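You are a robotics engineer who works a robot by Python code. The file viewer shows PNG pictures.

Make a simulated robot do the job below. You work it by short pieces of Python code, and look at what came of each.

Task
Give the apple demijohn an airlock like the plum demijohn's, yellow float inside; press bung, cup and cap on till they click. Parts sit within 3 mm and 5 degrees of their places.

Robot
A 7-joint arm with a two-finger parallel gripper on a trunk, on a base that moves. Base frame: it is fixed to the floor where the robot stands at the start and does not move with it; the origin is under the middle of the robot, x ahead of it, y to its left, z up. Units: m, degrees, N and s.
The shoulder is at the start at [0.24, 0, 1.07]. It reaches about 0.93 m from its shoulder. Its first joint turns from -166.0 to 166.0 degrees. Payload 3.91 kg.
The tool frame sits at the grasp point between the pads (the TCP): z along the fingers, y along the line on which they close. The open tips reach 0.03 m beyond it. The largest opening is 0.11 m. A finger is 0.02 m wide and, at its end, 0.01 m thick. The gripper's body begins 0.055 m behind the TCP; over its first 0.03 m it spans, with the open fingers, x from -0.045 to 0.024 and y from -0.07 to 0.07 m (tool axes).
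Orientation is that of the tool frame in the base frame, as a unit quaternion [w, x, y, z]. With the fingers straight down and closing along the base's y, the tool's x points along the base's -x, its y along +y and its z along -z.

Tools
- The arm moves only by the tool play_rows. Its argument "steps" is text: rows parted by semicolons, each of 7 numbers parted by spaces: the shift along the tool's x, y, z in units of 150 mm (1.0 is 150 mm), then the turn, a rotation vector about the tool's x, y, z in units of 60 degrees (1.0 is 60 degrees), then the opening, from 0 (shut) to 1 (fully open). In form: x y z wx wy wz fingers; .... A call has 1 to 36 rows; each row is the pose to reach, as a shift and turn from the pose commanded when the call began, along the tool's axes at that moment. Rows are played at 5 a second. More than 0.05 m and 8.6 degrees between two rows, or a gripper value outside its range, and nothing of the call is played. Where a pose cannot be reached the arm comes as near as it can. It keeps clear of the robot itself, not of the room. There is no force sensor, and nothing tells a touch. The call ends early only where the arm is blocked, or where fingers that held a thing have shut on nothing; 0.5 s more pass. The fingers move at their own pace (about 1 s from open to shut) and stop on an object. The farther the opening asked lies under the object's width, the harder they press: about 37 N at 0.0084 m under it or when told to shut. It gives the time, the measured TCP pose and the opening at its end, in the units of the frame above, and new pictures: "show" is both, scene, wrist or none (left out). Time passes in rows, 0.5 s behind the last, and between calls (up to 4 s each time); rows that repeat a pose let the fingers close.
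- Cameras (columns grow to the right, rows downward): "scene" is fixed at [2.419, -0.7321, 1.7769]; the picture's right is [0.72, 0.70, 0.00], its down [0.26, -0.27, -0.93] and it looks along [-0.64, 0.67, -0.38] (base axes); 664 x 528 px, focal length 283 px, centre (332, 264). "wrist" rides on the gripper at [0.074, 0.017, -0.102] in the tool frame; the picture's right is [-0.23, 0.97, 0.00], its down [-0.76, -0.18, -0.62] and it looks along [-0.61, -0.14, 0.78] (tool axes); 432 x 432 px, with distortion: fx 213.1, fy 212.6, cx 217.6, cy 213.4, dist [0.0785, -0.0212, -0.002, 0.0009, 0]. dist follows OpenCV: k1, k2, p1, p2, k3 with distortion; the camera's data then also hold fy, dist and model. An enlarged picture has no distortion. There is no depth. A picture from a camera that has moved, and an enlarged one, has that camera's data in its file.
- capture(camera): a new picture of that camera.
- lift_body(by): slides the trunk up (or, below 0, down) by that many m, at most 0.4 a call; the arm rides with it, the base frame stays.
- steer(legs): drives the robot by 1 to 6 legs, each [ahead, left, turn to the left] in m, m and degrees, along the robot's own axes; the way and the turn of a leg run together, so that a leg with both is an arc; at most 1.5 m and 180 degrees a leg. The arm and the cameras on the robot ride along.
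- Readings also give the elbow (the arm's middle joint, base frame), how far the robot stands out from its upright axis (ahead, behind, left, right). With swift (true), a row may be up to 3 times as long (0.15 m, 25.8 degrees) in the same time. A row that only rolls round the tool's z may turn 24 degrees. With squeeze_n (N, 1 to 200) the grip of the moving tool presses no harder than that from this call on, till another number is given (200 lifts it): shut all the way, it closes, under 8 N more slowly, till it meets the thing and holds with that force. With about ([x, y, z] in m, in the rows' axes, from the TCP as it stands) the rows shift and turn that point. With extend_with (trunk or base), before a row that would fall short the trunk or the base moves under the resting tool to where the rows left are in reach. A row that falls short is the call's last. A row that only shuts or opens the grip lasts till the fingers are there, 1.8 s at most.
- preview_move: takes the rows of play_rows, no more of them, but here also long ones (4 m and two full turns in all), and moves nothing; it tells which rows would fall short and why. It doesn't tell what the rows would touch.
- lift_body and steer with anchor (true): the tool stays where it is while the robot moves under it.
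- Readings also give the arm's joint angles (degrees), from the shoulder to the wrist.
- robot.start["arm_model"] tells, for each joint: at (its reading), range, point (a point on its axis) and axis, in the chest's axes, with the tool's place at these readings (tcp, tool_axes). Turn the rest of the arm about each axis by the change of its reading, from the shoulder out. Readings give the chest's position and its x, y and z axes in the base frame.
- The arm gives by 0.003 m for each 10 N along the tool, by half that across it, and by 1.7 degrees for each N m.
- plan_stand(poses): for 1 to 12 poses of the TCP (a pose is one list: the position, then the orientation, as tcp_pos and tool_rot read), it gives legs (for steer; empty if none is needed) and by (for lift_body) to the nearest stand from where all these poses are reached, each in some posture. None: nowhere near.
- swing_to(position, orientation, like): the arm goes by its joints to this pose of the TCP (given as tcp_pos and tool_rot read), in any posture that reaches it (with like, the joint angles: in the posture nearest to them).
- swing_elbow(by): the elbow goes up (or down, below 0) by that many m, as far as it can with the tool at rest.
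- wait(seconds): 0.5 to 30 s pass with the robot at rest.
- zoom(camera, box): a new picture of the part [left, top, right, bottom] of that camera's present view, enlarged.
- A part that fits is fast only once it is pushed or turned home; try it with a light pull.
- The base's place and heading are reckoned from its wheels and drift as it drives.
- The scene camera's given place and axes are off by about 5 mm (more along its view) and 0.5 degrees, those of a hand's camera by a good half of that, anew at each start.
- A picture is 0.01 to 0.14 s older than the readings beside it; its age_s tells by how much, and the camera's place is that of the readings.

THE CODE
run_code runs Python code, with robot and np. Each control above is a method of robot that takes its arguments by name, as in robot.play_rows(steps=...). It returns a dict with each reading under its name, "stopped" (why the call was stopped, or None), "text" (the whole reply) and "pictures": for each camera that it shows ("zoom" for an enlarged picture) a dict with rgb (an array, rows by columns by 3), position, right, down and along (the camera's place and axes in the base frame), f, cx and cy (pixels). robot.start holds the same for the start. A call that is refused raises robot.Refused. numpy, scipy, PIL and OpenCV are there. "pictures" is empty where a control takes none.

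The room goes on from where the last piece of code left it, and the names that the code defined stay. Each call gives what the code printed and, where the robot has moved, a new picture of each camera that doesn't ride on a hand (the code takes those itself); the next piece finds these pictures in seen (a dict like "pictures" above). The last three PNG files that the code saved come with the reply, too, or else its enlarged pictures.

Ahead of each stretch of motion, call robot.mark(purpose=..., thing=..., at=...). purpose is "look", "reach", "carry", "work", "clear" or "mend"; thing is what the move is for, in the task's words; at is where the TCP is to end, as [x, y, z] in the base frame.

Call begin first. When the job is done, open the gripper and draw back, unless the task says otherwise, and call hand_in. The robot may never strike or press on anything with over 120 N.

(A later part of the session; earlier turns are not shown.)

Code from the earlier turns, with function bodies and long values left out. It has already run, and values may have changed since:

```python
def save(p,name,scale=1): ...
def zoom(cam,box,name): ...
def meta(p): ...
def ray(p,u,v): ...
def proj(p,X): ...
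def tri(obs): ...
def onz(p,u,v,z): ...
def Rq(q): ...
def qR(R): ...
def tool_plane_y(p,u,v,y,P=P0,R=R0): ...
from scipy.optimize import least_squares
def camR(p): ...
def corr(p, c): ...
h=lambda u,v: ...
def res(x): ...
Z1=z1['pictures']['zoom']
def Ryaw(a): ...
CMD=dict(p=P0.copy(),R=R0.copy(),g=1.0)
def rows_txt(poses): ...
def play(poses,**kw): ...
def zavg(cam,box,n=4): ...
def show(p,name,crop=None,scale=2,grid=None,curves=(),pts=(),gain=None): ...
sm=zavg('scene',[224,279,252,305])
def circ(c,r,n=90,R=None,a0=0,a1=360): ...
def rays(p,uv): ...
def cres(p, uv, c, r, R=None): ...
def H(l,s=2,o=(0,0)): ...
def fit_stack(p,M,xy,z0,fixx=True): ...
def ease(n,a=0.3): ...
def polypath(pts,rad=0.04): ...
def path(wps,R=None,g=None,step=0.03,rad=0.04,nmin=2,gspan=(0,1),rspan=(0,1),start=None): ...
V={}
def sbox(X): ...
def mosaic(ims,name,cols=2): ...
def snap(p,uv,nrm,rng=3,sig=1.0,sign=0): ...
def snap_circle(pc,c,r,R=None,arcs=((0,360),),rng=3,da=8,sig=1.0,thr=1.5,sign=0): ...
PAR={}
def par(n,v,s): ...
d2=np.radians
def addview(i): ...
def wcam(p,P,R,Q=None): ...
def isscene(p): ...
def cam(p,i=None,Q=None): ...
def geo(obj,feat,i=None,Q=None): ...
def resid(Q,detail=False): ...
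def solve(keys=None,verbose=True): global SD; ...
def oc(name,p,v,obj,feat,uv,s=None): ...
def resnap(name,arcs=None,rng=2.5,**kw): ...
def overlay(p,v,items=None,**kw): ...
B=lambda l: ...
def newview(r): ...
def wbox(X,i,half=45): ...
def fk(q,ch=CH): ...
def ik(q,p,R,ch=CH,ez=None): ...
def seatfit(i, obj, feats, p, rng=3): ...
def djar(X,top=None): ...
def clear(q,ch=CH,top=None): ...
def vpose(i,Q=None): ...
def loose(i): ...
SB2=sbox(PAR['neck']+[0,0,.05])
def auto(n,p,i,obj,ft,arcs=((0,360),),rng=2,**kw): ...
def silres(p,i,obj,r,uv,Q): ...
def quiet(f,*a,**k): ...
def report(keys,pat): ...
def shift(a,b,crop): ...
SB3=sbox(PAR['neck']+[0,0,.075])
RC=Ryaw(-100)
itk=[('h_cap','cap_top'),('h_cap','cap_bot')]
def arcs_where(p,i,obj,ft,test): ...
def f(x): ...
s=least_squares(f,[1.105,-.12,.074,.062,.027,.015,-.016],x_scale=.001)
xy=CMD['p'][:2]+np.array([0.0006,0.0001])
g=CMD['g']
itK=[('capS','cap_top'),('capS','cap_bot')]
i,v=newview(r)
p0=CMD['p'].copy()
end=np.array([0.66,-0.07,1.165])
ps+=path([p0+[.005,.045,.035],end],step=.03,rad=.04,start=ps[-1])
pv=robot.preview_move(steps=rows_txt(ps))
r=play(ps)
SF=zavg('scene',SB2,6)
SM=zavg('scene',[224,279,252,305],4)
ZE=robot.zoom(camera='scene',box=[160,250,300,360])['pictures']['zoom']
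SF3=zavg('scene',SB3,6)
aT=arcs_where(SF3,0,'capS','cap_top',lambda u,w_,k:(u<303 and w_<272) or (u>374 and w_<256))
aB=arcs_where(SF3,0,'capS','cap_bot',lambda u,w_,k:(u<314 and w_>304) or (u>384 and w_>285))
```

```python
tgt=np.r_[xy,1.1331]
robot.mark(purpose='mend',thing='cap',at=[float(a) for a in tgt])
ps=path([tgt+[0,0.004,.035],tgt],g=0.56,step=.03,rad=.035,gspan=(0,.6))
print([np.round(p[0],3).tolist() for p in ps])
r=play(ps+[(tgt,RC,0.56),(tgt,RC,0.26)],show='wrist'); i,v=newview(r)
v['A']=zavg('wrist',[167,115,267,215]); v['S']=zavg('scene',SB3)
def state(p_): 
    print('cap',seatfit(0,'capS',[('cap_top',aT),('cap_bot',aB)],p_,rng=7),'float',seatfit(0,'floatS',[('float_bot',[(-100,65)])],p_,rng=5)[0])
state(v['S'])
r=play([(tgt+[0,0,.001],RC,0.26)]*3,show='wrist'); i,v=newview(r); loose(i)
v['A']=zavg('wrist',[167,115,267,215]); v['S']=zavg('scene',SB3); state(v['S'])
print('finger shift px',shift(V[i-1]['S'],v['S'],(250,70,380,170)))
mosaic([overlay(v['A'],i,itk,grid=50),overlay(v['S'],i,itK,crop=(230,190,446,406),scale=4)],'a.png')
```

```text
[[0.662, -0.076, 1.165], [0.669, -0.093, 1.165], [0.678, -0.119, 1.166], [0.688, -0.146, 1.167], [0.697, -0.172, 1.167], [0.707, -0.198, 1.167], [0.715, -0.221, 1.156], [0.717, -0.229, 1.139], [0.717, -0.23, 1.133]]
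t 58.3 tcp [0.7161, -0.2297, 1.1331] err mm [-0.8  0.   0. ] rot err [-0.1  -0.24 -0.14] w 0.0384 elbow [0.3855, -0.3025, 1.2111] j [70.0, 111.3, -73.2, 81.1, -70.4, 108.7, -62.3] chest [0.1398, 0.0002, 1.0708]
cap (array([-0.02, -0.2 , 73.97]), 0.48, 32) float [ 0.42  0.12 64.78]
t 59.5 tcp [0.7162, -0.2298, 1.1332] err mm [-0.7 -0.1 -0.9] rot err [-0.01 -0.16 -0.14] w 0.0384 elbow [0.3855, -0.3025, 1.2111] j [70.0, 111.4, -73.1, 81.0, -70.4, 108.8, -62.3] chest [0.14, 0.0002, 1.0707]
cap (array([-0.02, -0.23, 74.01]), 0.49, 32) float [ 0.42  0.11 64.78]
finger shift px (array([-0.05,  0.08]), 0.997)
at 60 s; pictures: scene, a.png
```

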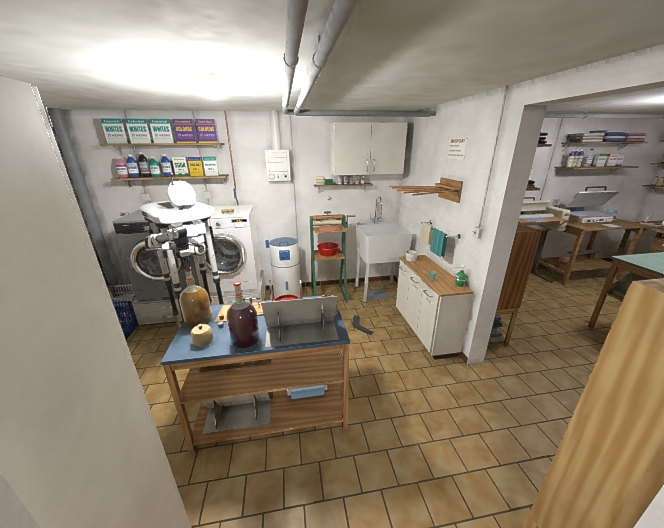

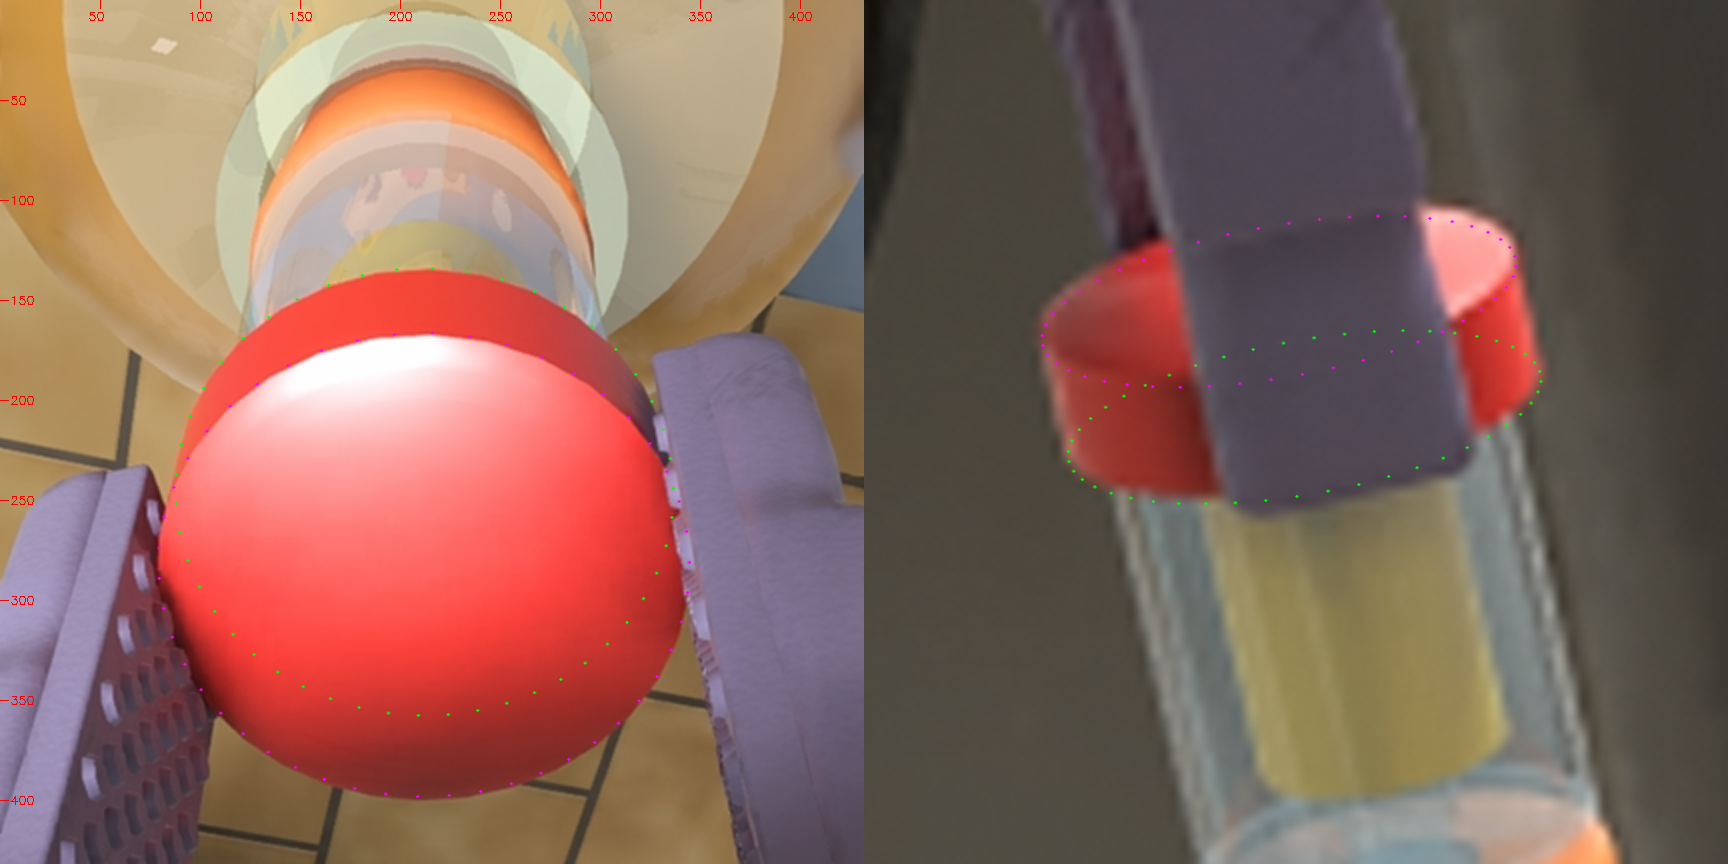

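```python
def look():
    global i,v
    i,v=newview(r); loose(i)
    v['A']=zavg('wrist',[167,115,267,215]); v['S']=zavg('scene',SB3); state(v['S'])
r=play([(np.r_[xy,z],RC,0.26) for z in (1.1325,1.1305)],show='wrist'); look()
# model, measured in the same way
pc=cam(SM); x=s.x.copy(); ks2={'captop':('cap_top',[(0,360)]),'capbot':('cap_bot',[(-105,55)]),'floatbot':('float_bot',[(-105,55)]),'bungtop':('bung_top',[(-80,30)]),'bungbot':('bung_bot',[(-100,50)])}
zn=PAR['neck'][2]
for _ in range(2):
    E={k:snap_circle(pc,[x[0],x[1],zn+x[2+j]],PAR[ft][1],None,ar,2) for j,(k,(ft,ar)) in enumerate(ks2.items())}
    En=snap_circle(pc,[x[0],x[1],zn],PAR['neck_out'][1],None,[(-115,65)],2)
    s2=least_squares(lambda x:np.concatenate([cres(pc,En,[x[0],x[1],zn],PAR['neck_out'][1])]+[cres(pc,E[k],[x[0],x[1],zn+x[2+j]],PAR[ft][1]) for j,(k,(ft,ar)) in enumerate(ks2.items())]),x,x_scale=.001,loss='soft_l1'); x=s2.x
print('model',dict(zip(ks2,np.round(x[2:]*1e3,2).tolist())))
```

```text
t 60.2 tcp [0.7161, -0.2295, 1.133] err mm [-0.8  0.2  2.5] rot err [-0.1  -0.24 -0.14] w 0.0384 elbow [0.3834, -0.2992, 1.2095] j [70.0, 111.3, -73.2, 81.2, -70.5, 108.6, -62.2] chest [0.1396, 0.0003, 1.0709]
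cap (array([-0.02,  0.07, 73.84]), 0.5, 32) float [ 0.42  0.1  64.86]
model {'captop': 73.24, 'capbot': 61.27, 'floatbot': 27.08, 'bungtop': 15.07, 'bungbot': -16.06}
at 60 s; pictures: scene, 313_zoom.png, 314_zoom.png, 315_zoom.png
```

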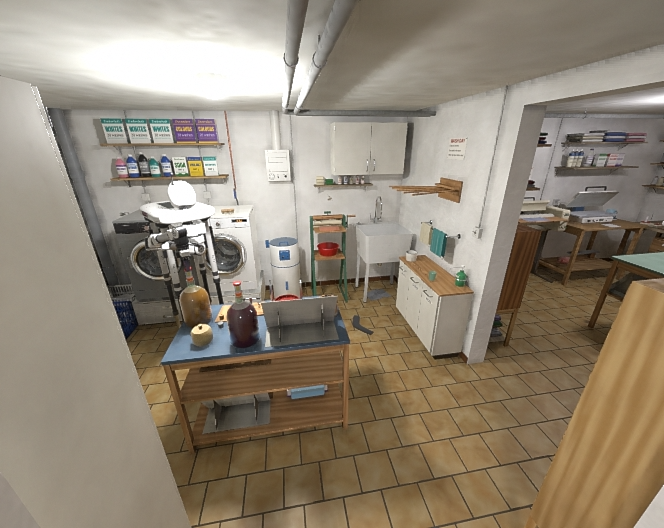

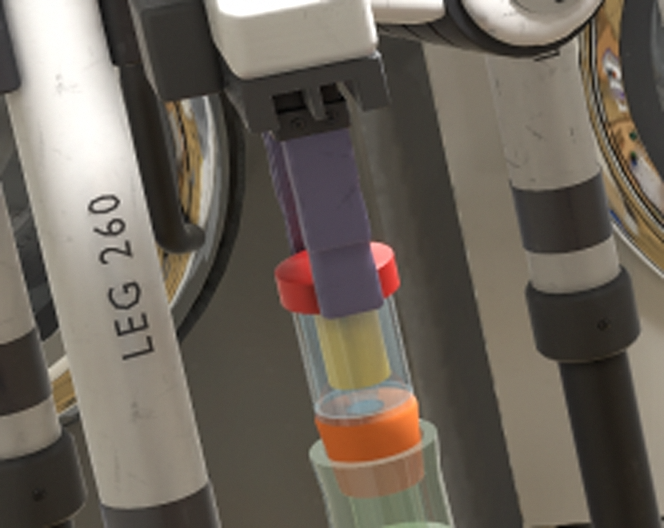

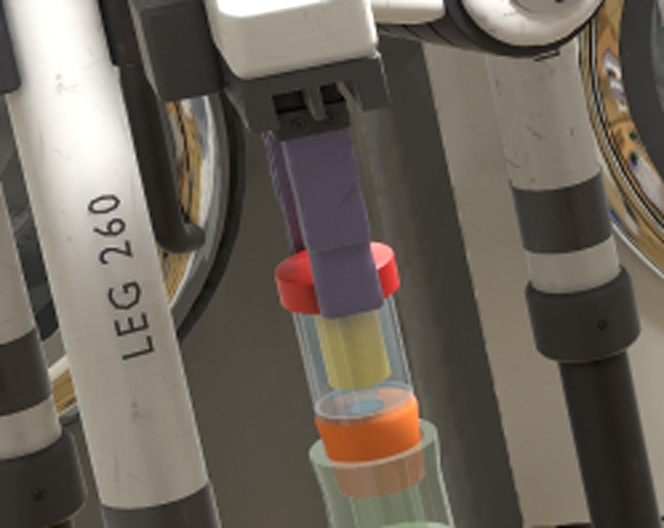

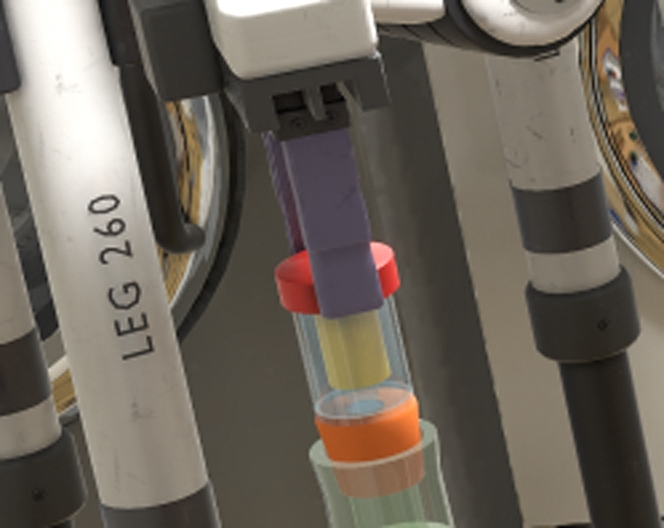

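```python
r=play([(np.r_[xy,z],RC,0.26) for z in (1.128,1.125,1.1228,1.1215)],show='wrist'); look()
mosaic([overlay(v['A'],i,itk,grid=50),overlay(v['S'],i,itK,crop=(230,190,446,406),scale=4)],'a.png')
```

```text
t 61.1 tcp [0.7157, -0.2292, 1.1307] err mm [-1.2  0.5  9.2] rot err [-0.22 -0.63 -0.23] w 0.0384 elbow [0.3796, -0.2992, 1.2071] j [70.3, 111.1, -73.1, 81.8, -70.7, 108.2, -62.1] chest [0.1392, -0.0003, 1.07]
cap (array([-0.02, -0.14, 72.96]), 0.36, 32) float [ 0.42  0.1  64.93]
at 61 s; pictures: scene, a.png
```

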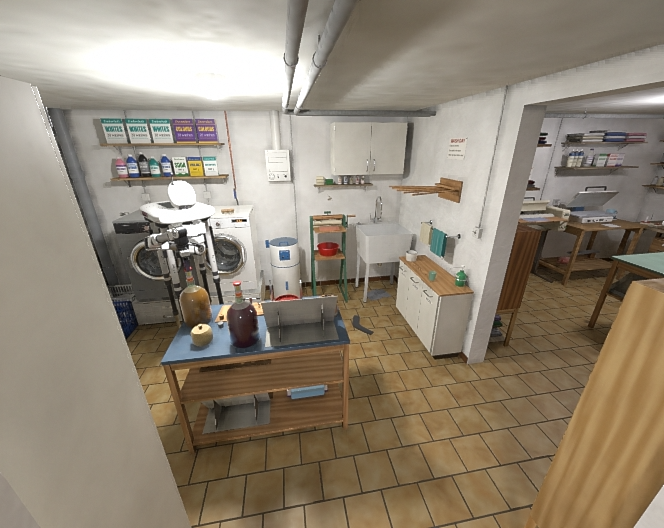

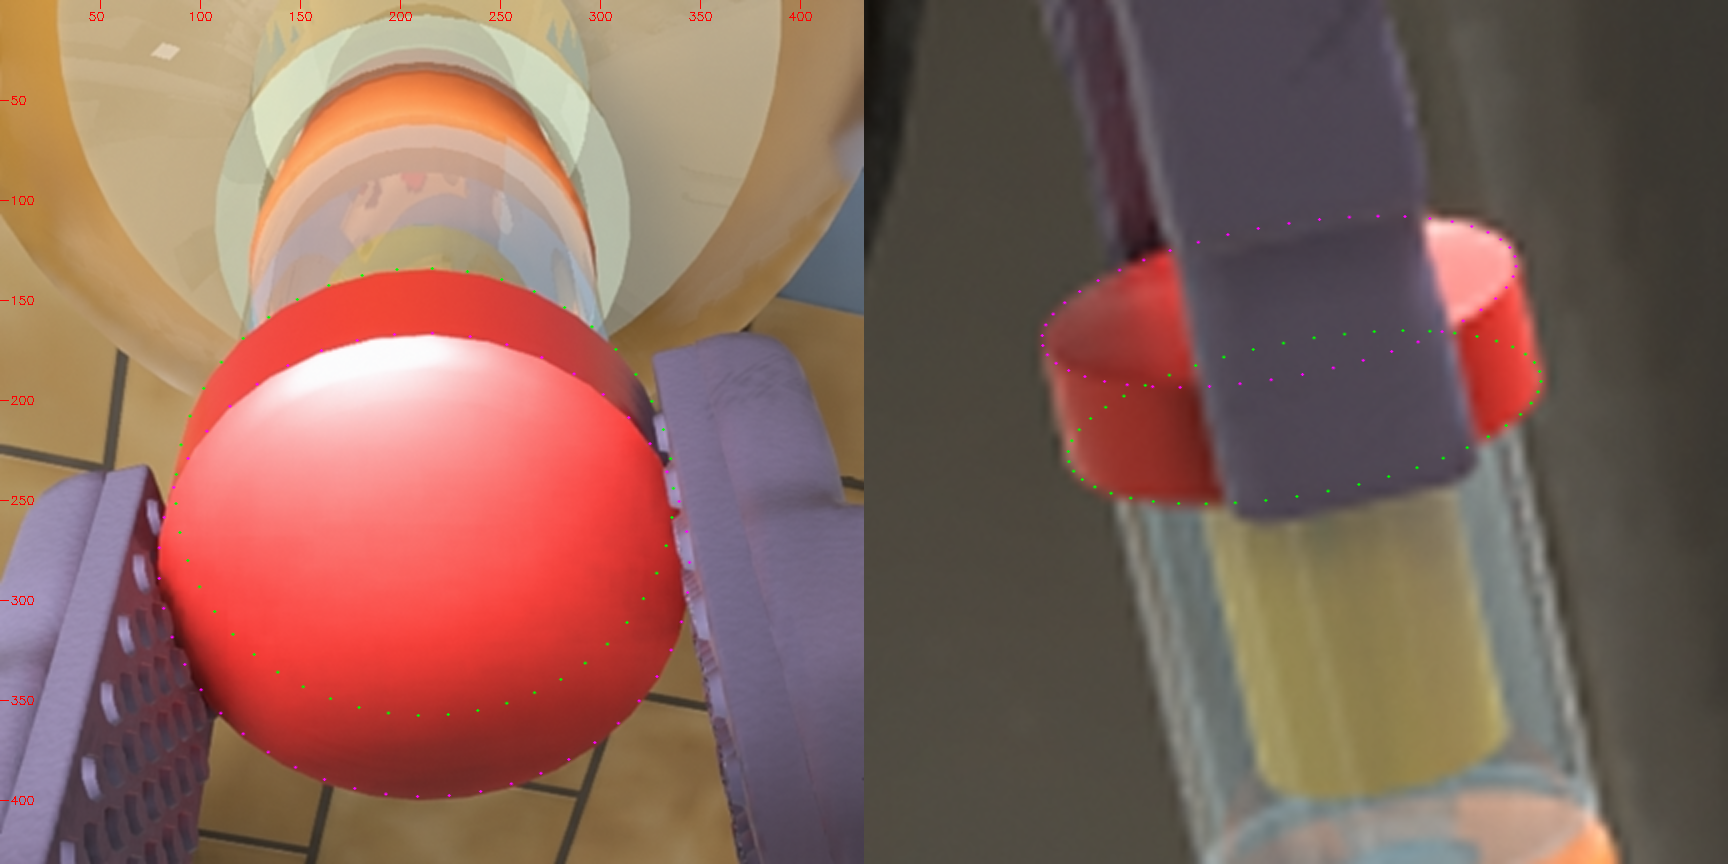

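```python
r=play([(np.r_[xy,z],RC,0.26) for z in (1.126,1.130,1.132,1.1329,1.1329,1.1329)],show='wrist'); look()
mosaic([overlay(v['A'],i,itk,grid=50),overlay(v['S'],i,itK,crop=(230,190,446,406),scale=4)],'a.png')
```

```text
t 63.0 tcp [0.7157, -0.2299, 1.133] err mm [-1.2 -0.2  0.1] rot err [ 0.06 -0.25 -0.14] w 0.0384 elbow [0.386, -0.3008, 1.2083] j [70.1, 111.3, -73.1, 81.2, -70.4, 108.7, -62.2] chest [0.1394, 0.0007, 1.0694]
cap (array([-0.02, -0.22, 74.29]), 0.42, 32) float [ 0.42  0.05 64.91]
at 63 s; pictures: scene, a.png
```

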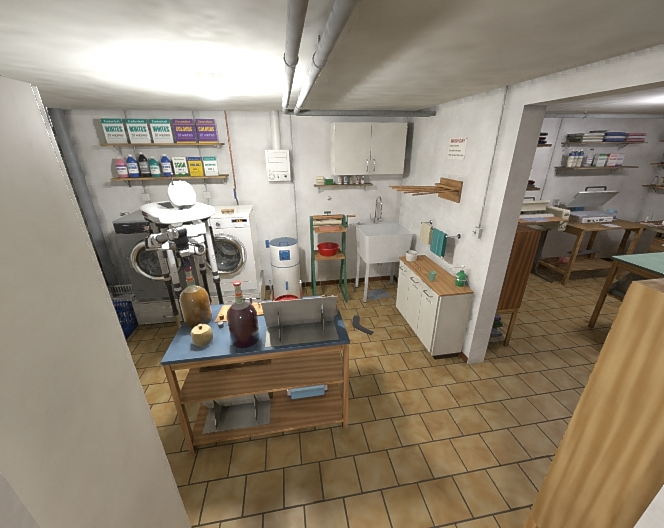

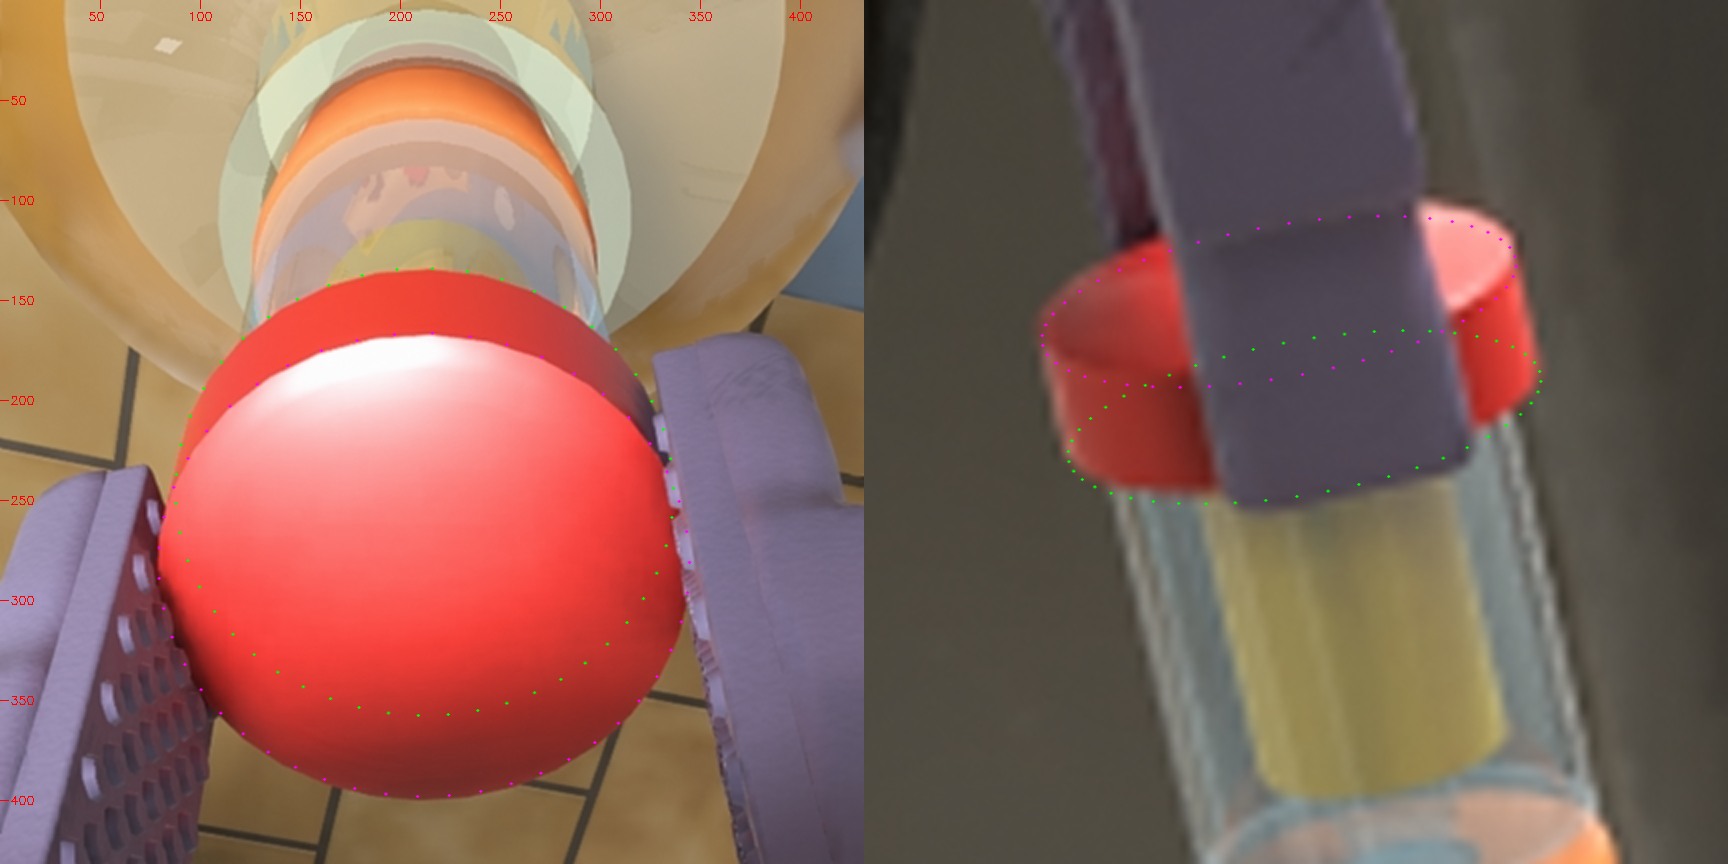

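```python
robot.mark(purpose='mend',thing='cap',at=[float(xy[0]),float(xy[1]),1.132])
r=play([(np.r_[xy,z],RC,0.26) for z in (1.135,1.140,1.148,1.156,1.160,1.158,1.154,1.152)],show='wrist')
i,v=newview(r); print(i)
v['A']=zavg('wrist',[167,115,267,215]); v['S']=zavg('scene',SB3)
par('h_cap2',PAR['h_cap'],[.001,.001,.001,d2(2),d2(2)])
vi='v%d'%i; par(vi,np.zeros(6),[.001]*3+[d2(.3)]*3)
auto('hkB',v['A'],i,'h_cap2','cap_top',arcs=[(-55,60),(110,250)],rng=3); auto('hkBb',v['A'],i,'h_cap2','cap_bot',arcs=[(115,235)],rng=3)
print('float',seatfit(0,'floatS',[('float_bot',[(-100,65)])],v['S'],rng=5),'cup',seatfit(0,'cupS',[('cup_rim',[(-100,65)])],v['S'],rng=2))
mosaic([overlay(v['A'],i,[('h_cap2','cap_top'),('h_cap2','cap_bot'),('cupS','cup_rim'),('cupS','cup_bot'),('neck','neck_out')],grid=50),overlay(v['S'],i,[('h_cap2','cap_top'),('h_cap2','cap_bot'),('cupS','cup_rim')],crop=(230,160,446,376),scale=4)],'a.png')
```

```text
t 65.0 tcp [0.7172, -0.2286, 1.1514] err mm [ 0.3  1.1 -0.6] rot err [ 0.06 -0.25 -0.14] w 0.0384 elbow [0.388, -0.2953, 1.2209] j [69.3, 112.8, -72.3, 78.8, -69.7, 110.3, -63.0] chest [0.1394, 0.0007, 1.0694]
25
float (array([ 0.42,  0.13, 64.85]), 0.28, 18) cup (array([-0.02, -0.44, 71.7 ]), 0.76, 14)
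at 65 s; pictures: scene, a.png
```

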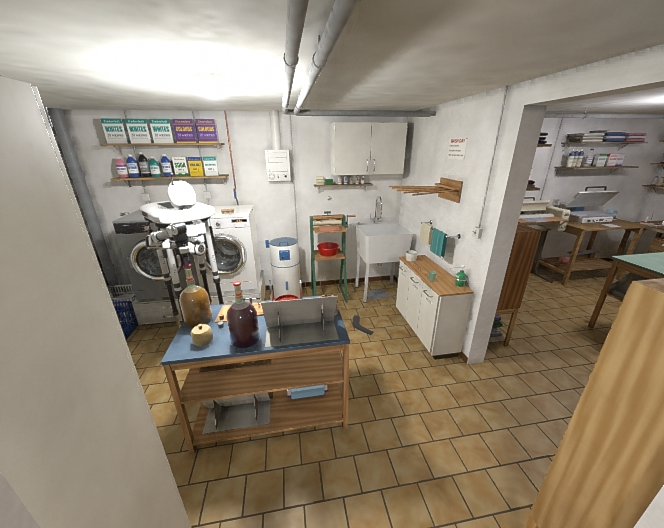

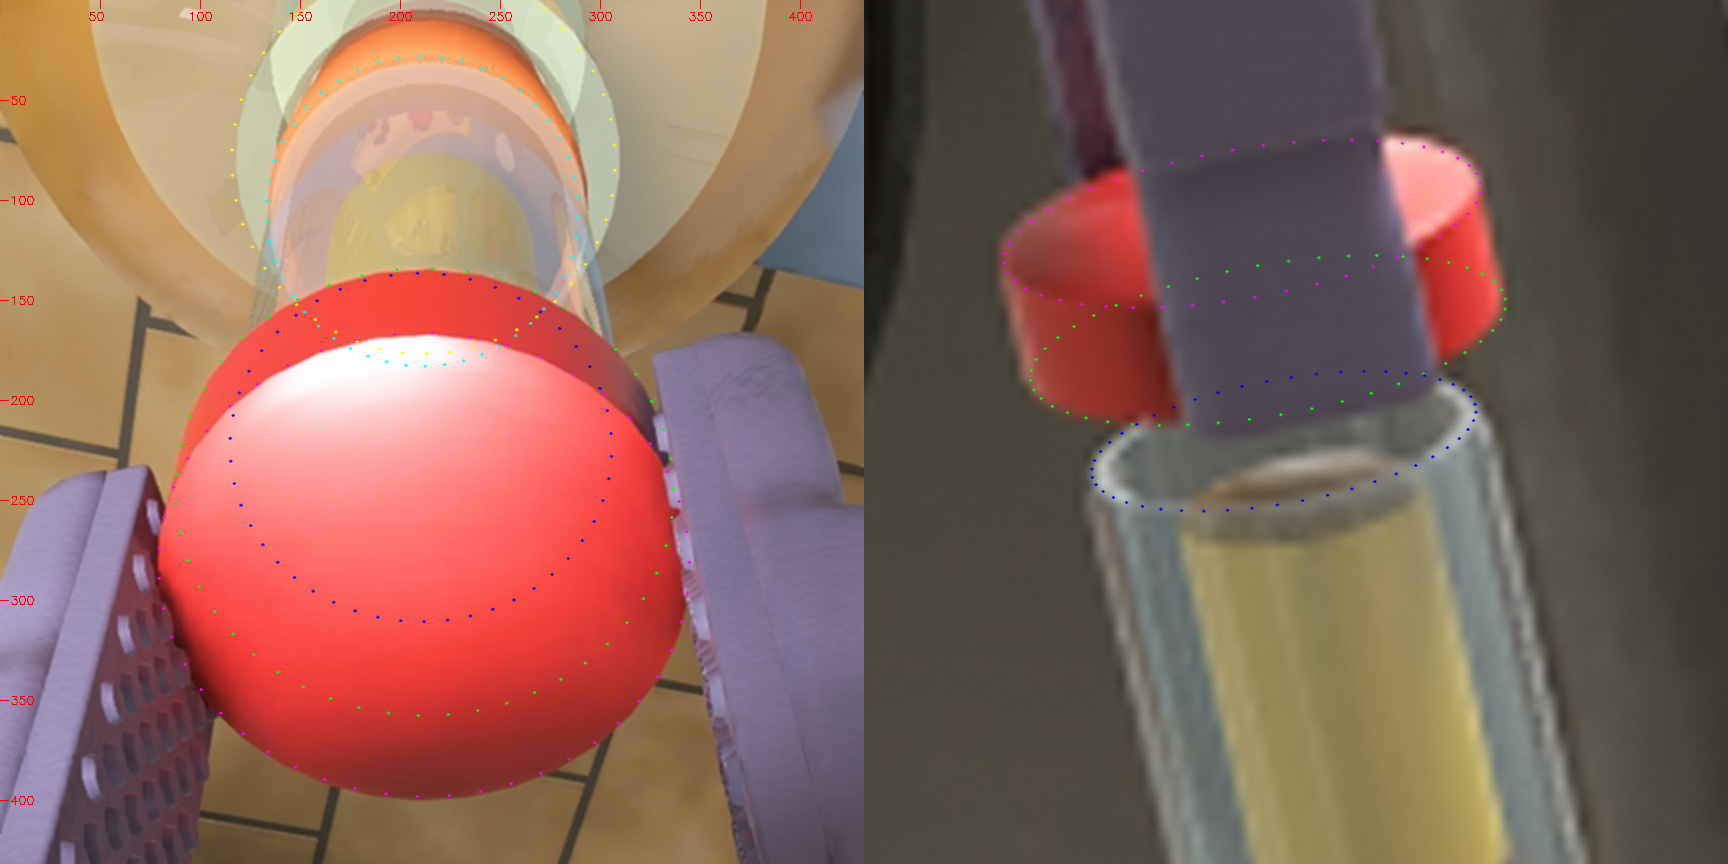

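```python
auto('nB',v['A'],i,'neck','neck_out',arcs=[(-25,35),(150,210)],rng=5)
quiet(solve,[vi,'h_cap2'])
resnap('nB',rng=2); auto('uBb',v['A'],i,'cupS','cup_bot',arcs=[(45,140)],rng=3.5)
auto('hkBs',v['S'],i,'h_cap2','cap_top',arcs=arcs_where(v['S'],i,'h_cap2','cap_top',lambda u,w_,k:(u<294 and w_<224) or (u>364 and w_<206)),rng=3)
auto('hkBsb',v['S'],i,'h_cap2','cap_bot',arcs=arcs_where(v['S'],i,'h_cap2','cap_bot',lambda u,w_,k:(u<298 and w_>256) or (u>377 and w_>236)),rng=3)
quiet(solve,[vi,'h_cap2']); report([vi,'h_cap2'],['B'])
c,_,Rb=geo('h_cap2','cap_bot',i); t_,_,Rc=geo('cupS','cup_rim'); print('cap axis',Rb[:,2],'cup axis',Rc[:,2],'cap bottom to rim',(t_-c)*1e3)
ct=geo('h_cap2','cap_top',i)[0]; print('cmd z at seat',CMD['p'][2]-(ct[2]-PAR['neck'][2]-.07295))
mosaic([overlay(v['A'],i),overlay(v['S'],i,crop=(230,160,446,376),scale=4)],'a.png')
```

```text
v25 [-0.58  0.32 -0.45  2.58 -0.96 -1.45] +- [0.17 0.13 0.16 1.37 1.48 1.75]
h_cap2 [ 0.1   0.01 19.4   6.14 -1.15] +- [0.05 0.03 0.12 4.08 2.66]
{'hkB': (0.64, 31), 'hkBb': (0.27, 15), 'nB': (1.13, 14), 'uBb': (0.46, 8), 'hkBs': (1.32, 18), 'hkBsb': (0.85, 10)}
cap axis [ 0.00342288 -0.00487317  0.99998227] cup axis [ 0.00076178 -0.00222678  0.99999723] cap bottom to rim [ -0.00906678  -0.87381666 -10.29885242]
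cmd z at seat 1.1318671511723886
at 65 s; pictures: a.png
```

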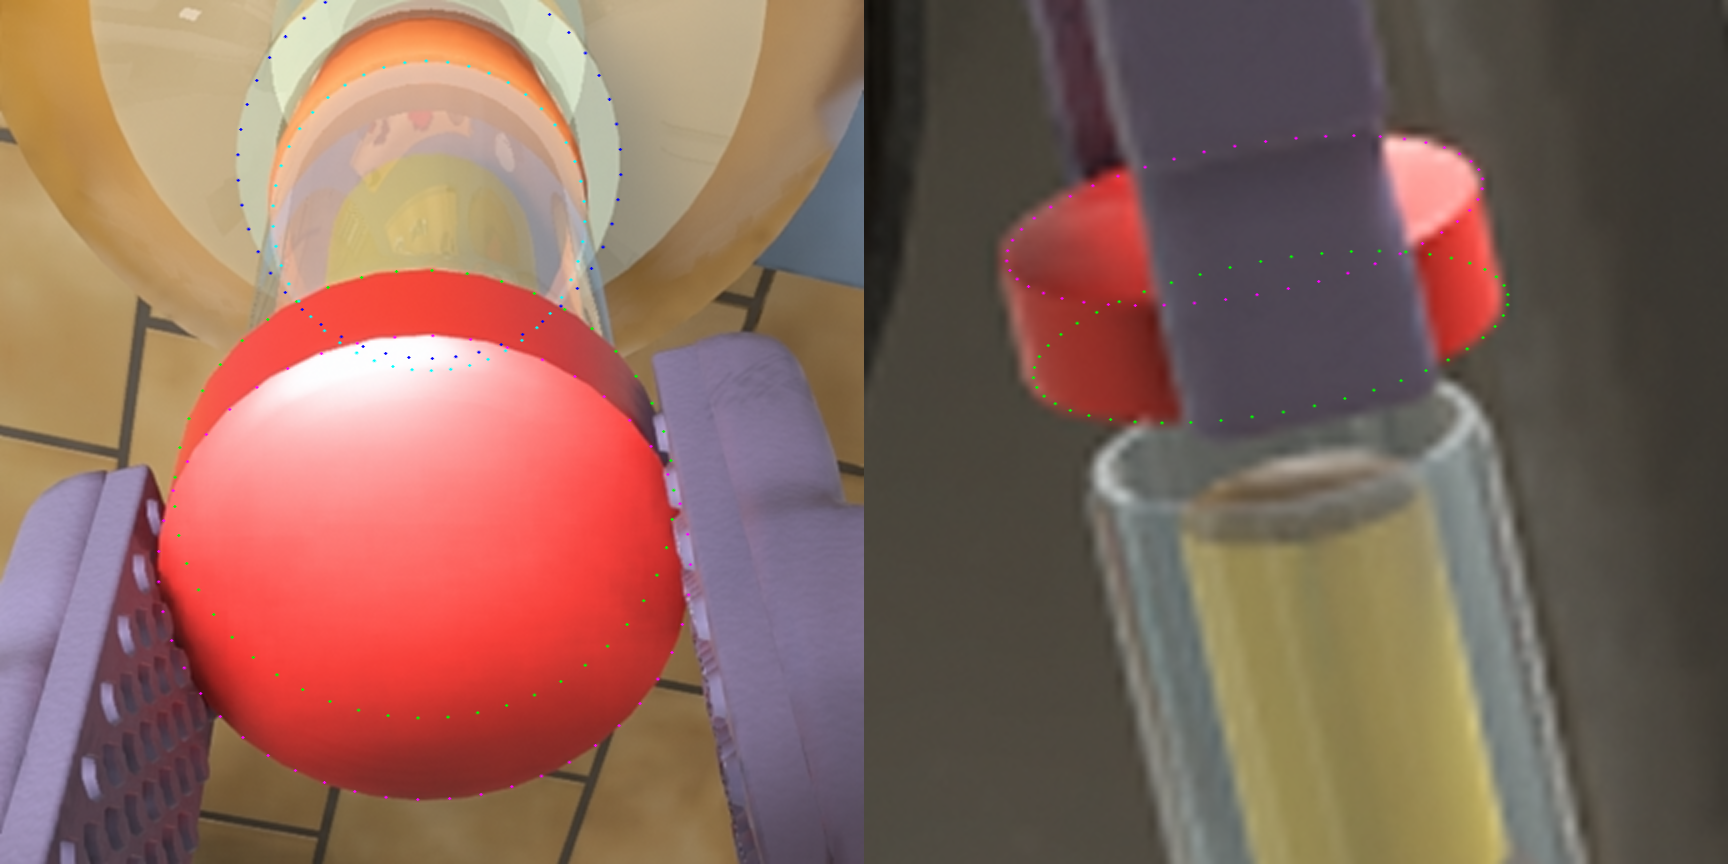

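```python
xy=CMD['p'][:2]+np.array([0,-0.0006])
r=play([(np.r_[xy,z],RC,0.26) for z in (1.149,1.145,1.141,1.137,1.133,1.129,1.125,1.122,1.1205,1.1205,1.1205,1.124,1.128,1.1305,1.1315)],show='wrist'); look()
mosaic([overlay(v['A'],i,itk,grid=50),overlay(v['S'],i,itK,crop=(230,190,446,406),scale=4)],'a.png')
```

```text
t 68.3 tcp [0.7166, -0.2299, 1.1322] err mm [-0.3  0.4  0.7] rot err [ 0.15 -0.18 -0.14] w 0.0384 elbow [0.3858, -0.3001, 1.2092] j [70.0, 111.2, -73.1, 81.1, -70.5, 108.7, -62.3] chest [0.1393, 0.0009, 1.0692]
cap (array([-0.02, -0.38, 72.87]), 0.47, 32) float [ 0.42 -0.02 64.82]
at 68 s; pictures: scene, a.png
```

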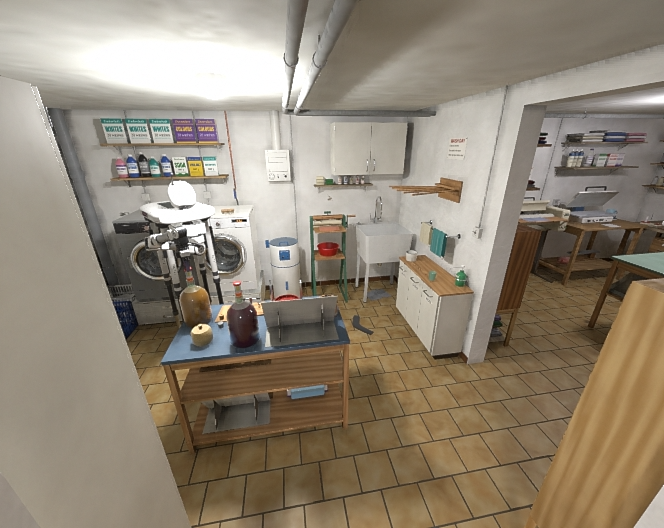

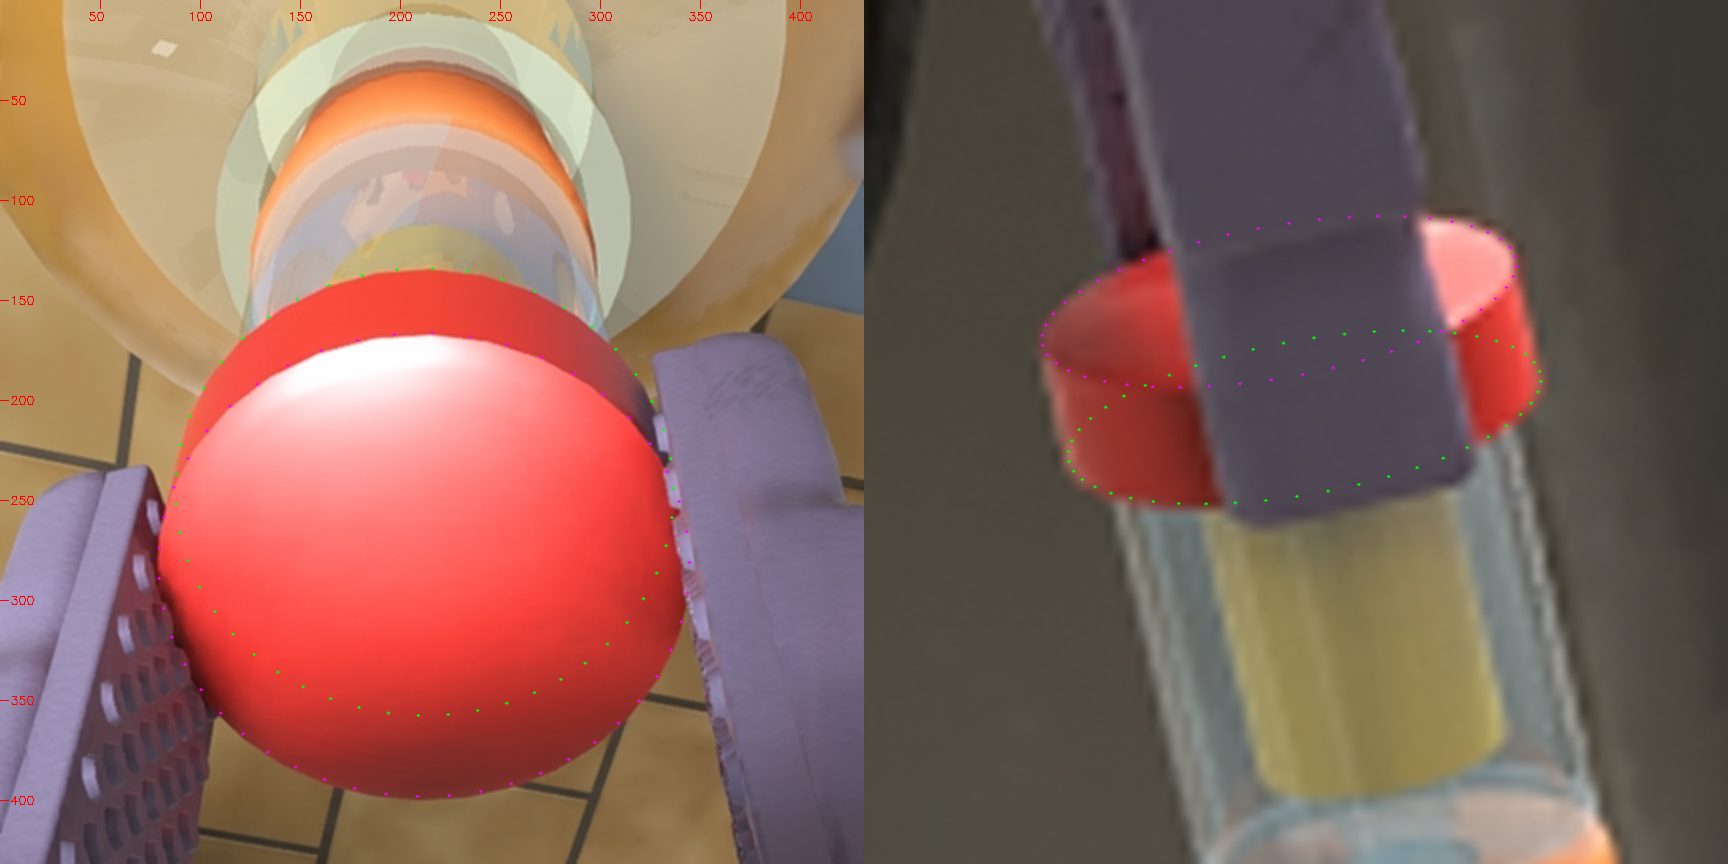

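```python
robot.mark(purpose='clear',thing='cap',at=[float(a) for a in end])
r=play([(CMD['p'],RC,0.65)],show='wrist'); look()
mosaic([overlay(v['A'],i,itk,grid=50),overlay(v['S'],i,itK,crop=(230,190,446,406),scale=4)],'a.png')
```

```text
t 69.2 tcp [0.7167, -0.23, 1.1323] err mm [-0.2  0.3  0.8] rot err [ 0.07 -0.09 -0.23] w 0.071 elbow [0.3811, -0.3024, 1.2069] j [70.0, 111.2, -73.1, 81.1, -70.5, 108.7, -62.3] chest [0.1394, 0.0007, 1.0694]
cap (array([-0.02, -0.39, 72.84]), 0.49, 31) float [ 0.42 -0.05 64.86]
at 69 s; pictures: scene, a.png
```

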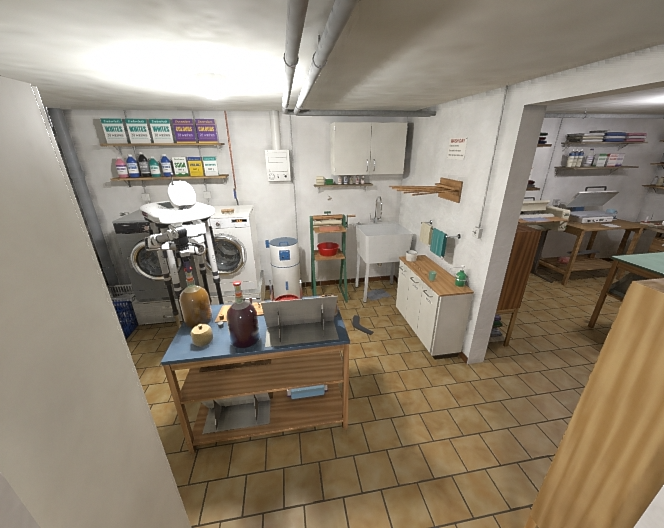

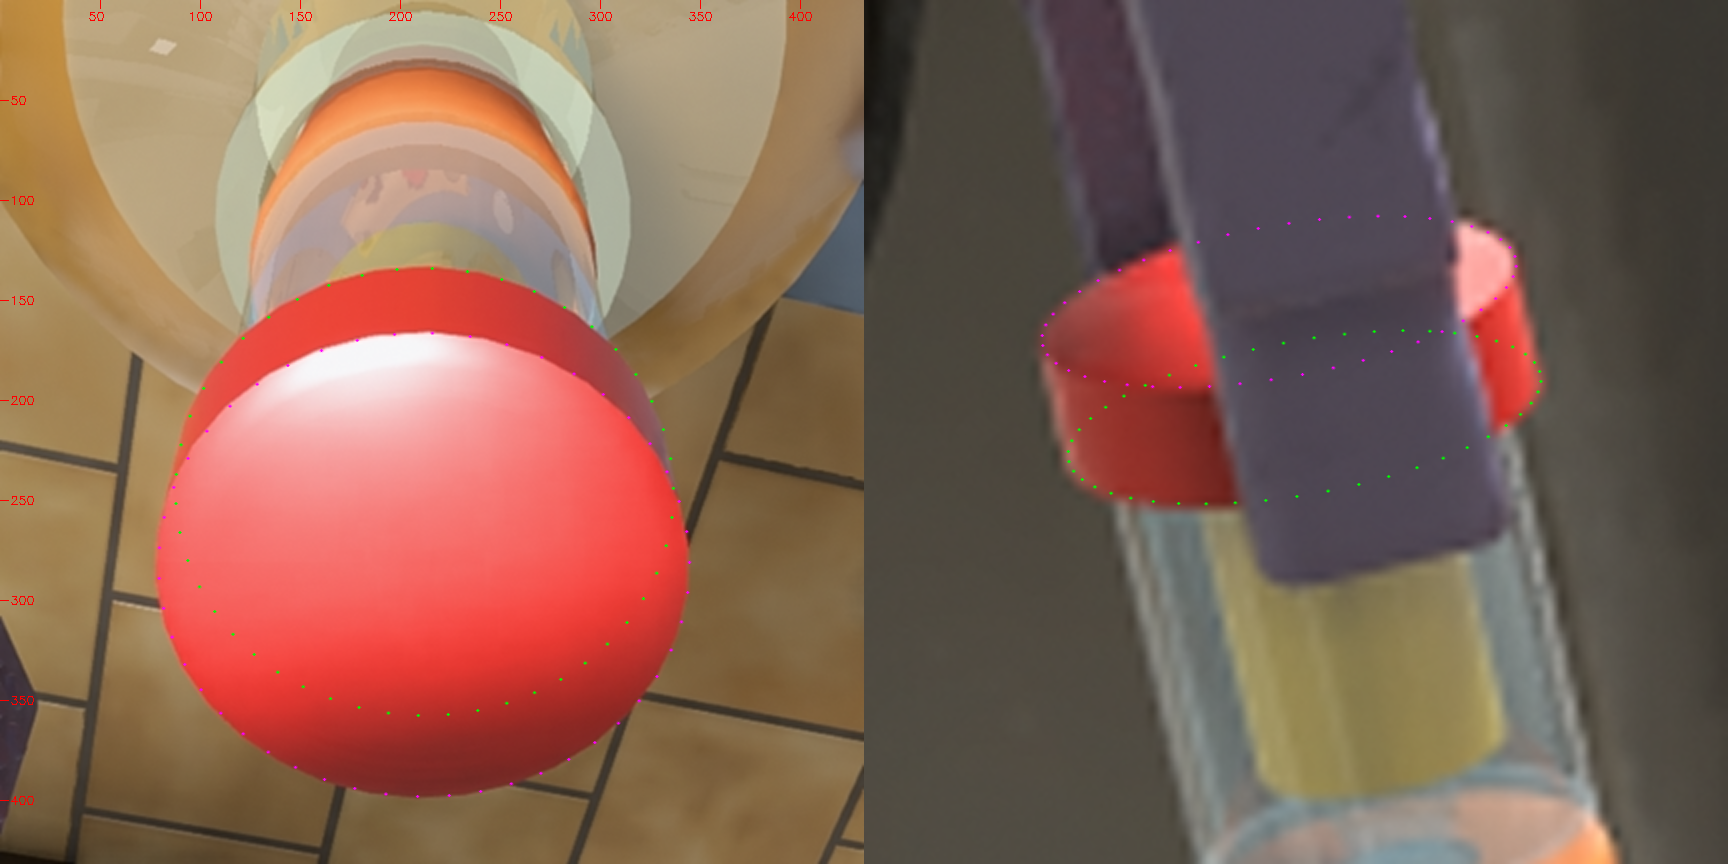

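```python
now=zavg('scene',SB3,8)
regs=dict(float_=(325,365,395,395),cupfloor=(312,385,418,425),bungedge=(305,415,430,450),neck=(300,440,450,512),backg=(150,300,230,400))
for nm,p_ in [('before cap',V[17]['S']),('1st press',V[18]['S']),('1st pull',V[19]['S']),('hands off',SF3),('2nd press',V[23]['S']),('cap lifted',V[25]['S'])]:
    print(nm,{k:shift(p_,now,c)[0].tolist() for k,c in regs.items()})
print('cup pressed -> let go',shift(V[9]['S'],V[11]['S'],(292,305,405,365)))
mosaic([show(p_,None,crop=(280,330,460,528),scale=4) for p_ in (V[18]['S'],now)],'a.png')
```

```text
before cap {'float_': [-0.07, -0.12], 'cupfloor': [-0.15, 0.01], 'bungedge': [0.01, -0.11], 'neck': [-0.01, 0.01], 'backg': [0.02, -0.02]}
1st press {'float_': [-0.26, 0.02], 'cupfloor': [-0.21, -0.03], 'bungedge': [-0.06, -0.13], 'neck': [-0.01, 0.01], 'backg': [-0.03, 0.38]}
1st pull {'float_': [-0.15, 0.08], 'cupfloor': [-0.17, 0.13], 'bungedge': [-0.05, 0.02], 'neck': [-0.01, 0.0], 'backg': [0.01, -0.13]}
hands off {'float_': [-0.21, -0.06], 'cupfloor': [-0.19, -0.04], 'bungedge': [-0.08, -0.08], 'neck': [-0.02, 0.0], 'backg': [0.01, 0.02]}
2nd press {'float_': [-0.29, 0.04], 'cupfloor': [-0.29, -0.42], 'bungedge': [-0.18, -0.48], 'neck': [-0.03, 0.03], 'backg': [0.11, 0.03]}
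cap lifted {'float_': [-0.14, -0.13], 'cupfloor': [-0.18, 0.01], 'bungedge': [-0.03, -0.07], 'neck': [-0.02, 0.01], 'backg': [-0.07, 0.16]}
cup pressed -> let go (array([-0.17,  0.16]), 0.929)
at 69 s; pictures: a.png
```

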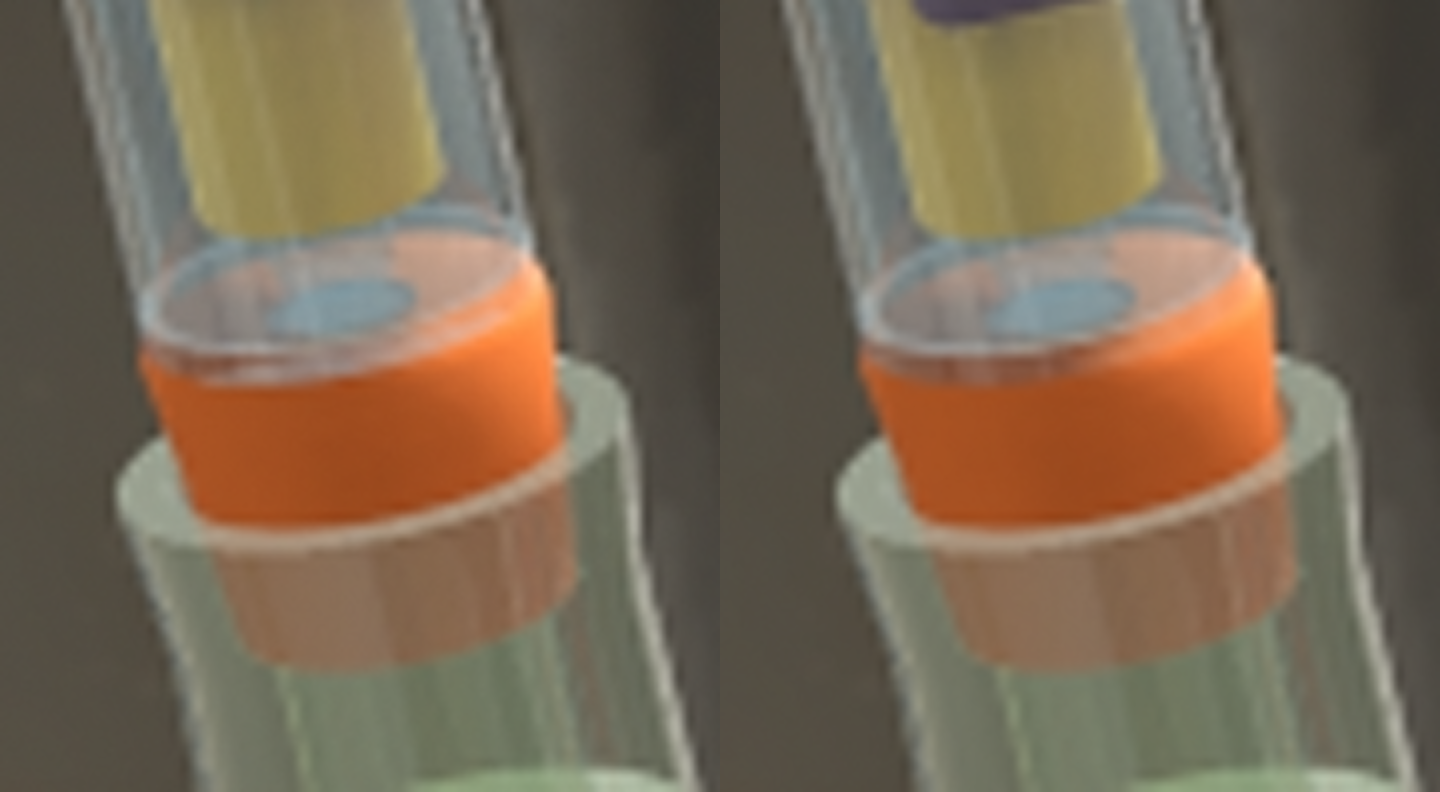

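```python
p0=CMD['p'].copy()
robot.mark(purpose='work',thing='cap',at=[float(a) for a in p0+[0,0,.004]])
r=play([(p0,RC,0.0)],squeeze_n=1.5)
if r['width']>0.0415: r=play([(p0,RC,0.0)]*3)
assert r['width']<0.0415
r=play([(p0+[0,0,z],RC,0.0) for z in (.0007,.0016,.0026,.0035,.004,.004)],show='wrist'); look()
mosaic([overlay(v['A'],i,itk,grid=50),overlay(v['S'],i,itK,crop=(230,190,446,406),scale=4)],'a.png')
```

```text
t 72.0 tcp [0.7172, -0.2297, 1.132] err mm [0.3 0.6 0.5] rot err [ 0.07 -0.09 -0.23] w 0.0385 elbow [0.3811, -0.3024, 1.2069] j [70.0, 111.1, -73.2, 81.2, -70.5, 108.7, -62.2] chest [0.1394, 0.0007, 1.0694]
t 73.4 tcp [0.7176, -0.2307, 1.1354] err mm [ 0.7 -0.4 -0.1] rot err [ 0.07 -0.09 -0.23] w 0.0386 elbow [0.3862, -0.2994, 1.2095] j [69.9, 111.4, -73.0, 80.7, -70.4, 109.0, -62.4] chest [0.1394, 0.0007, 1.0694]
cap (array([-0.02, -0.24, 76.29]), 0.44, 32) float [ 0.42 -0.04 64.85]
at 73 s; pictures: scene, a.png
```

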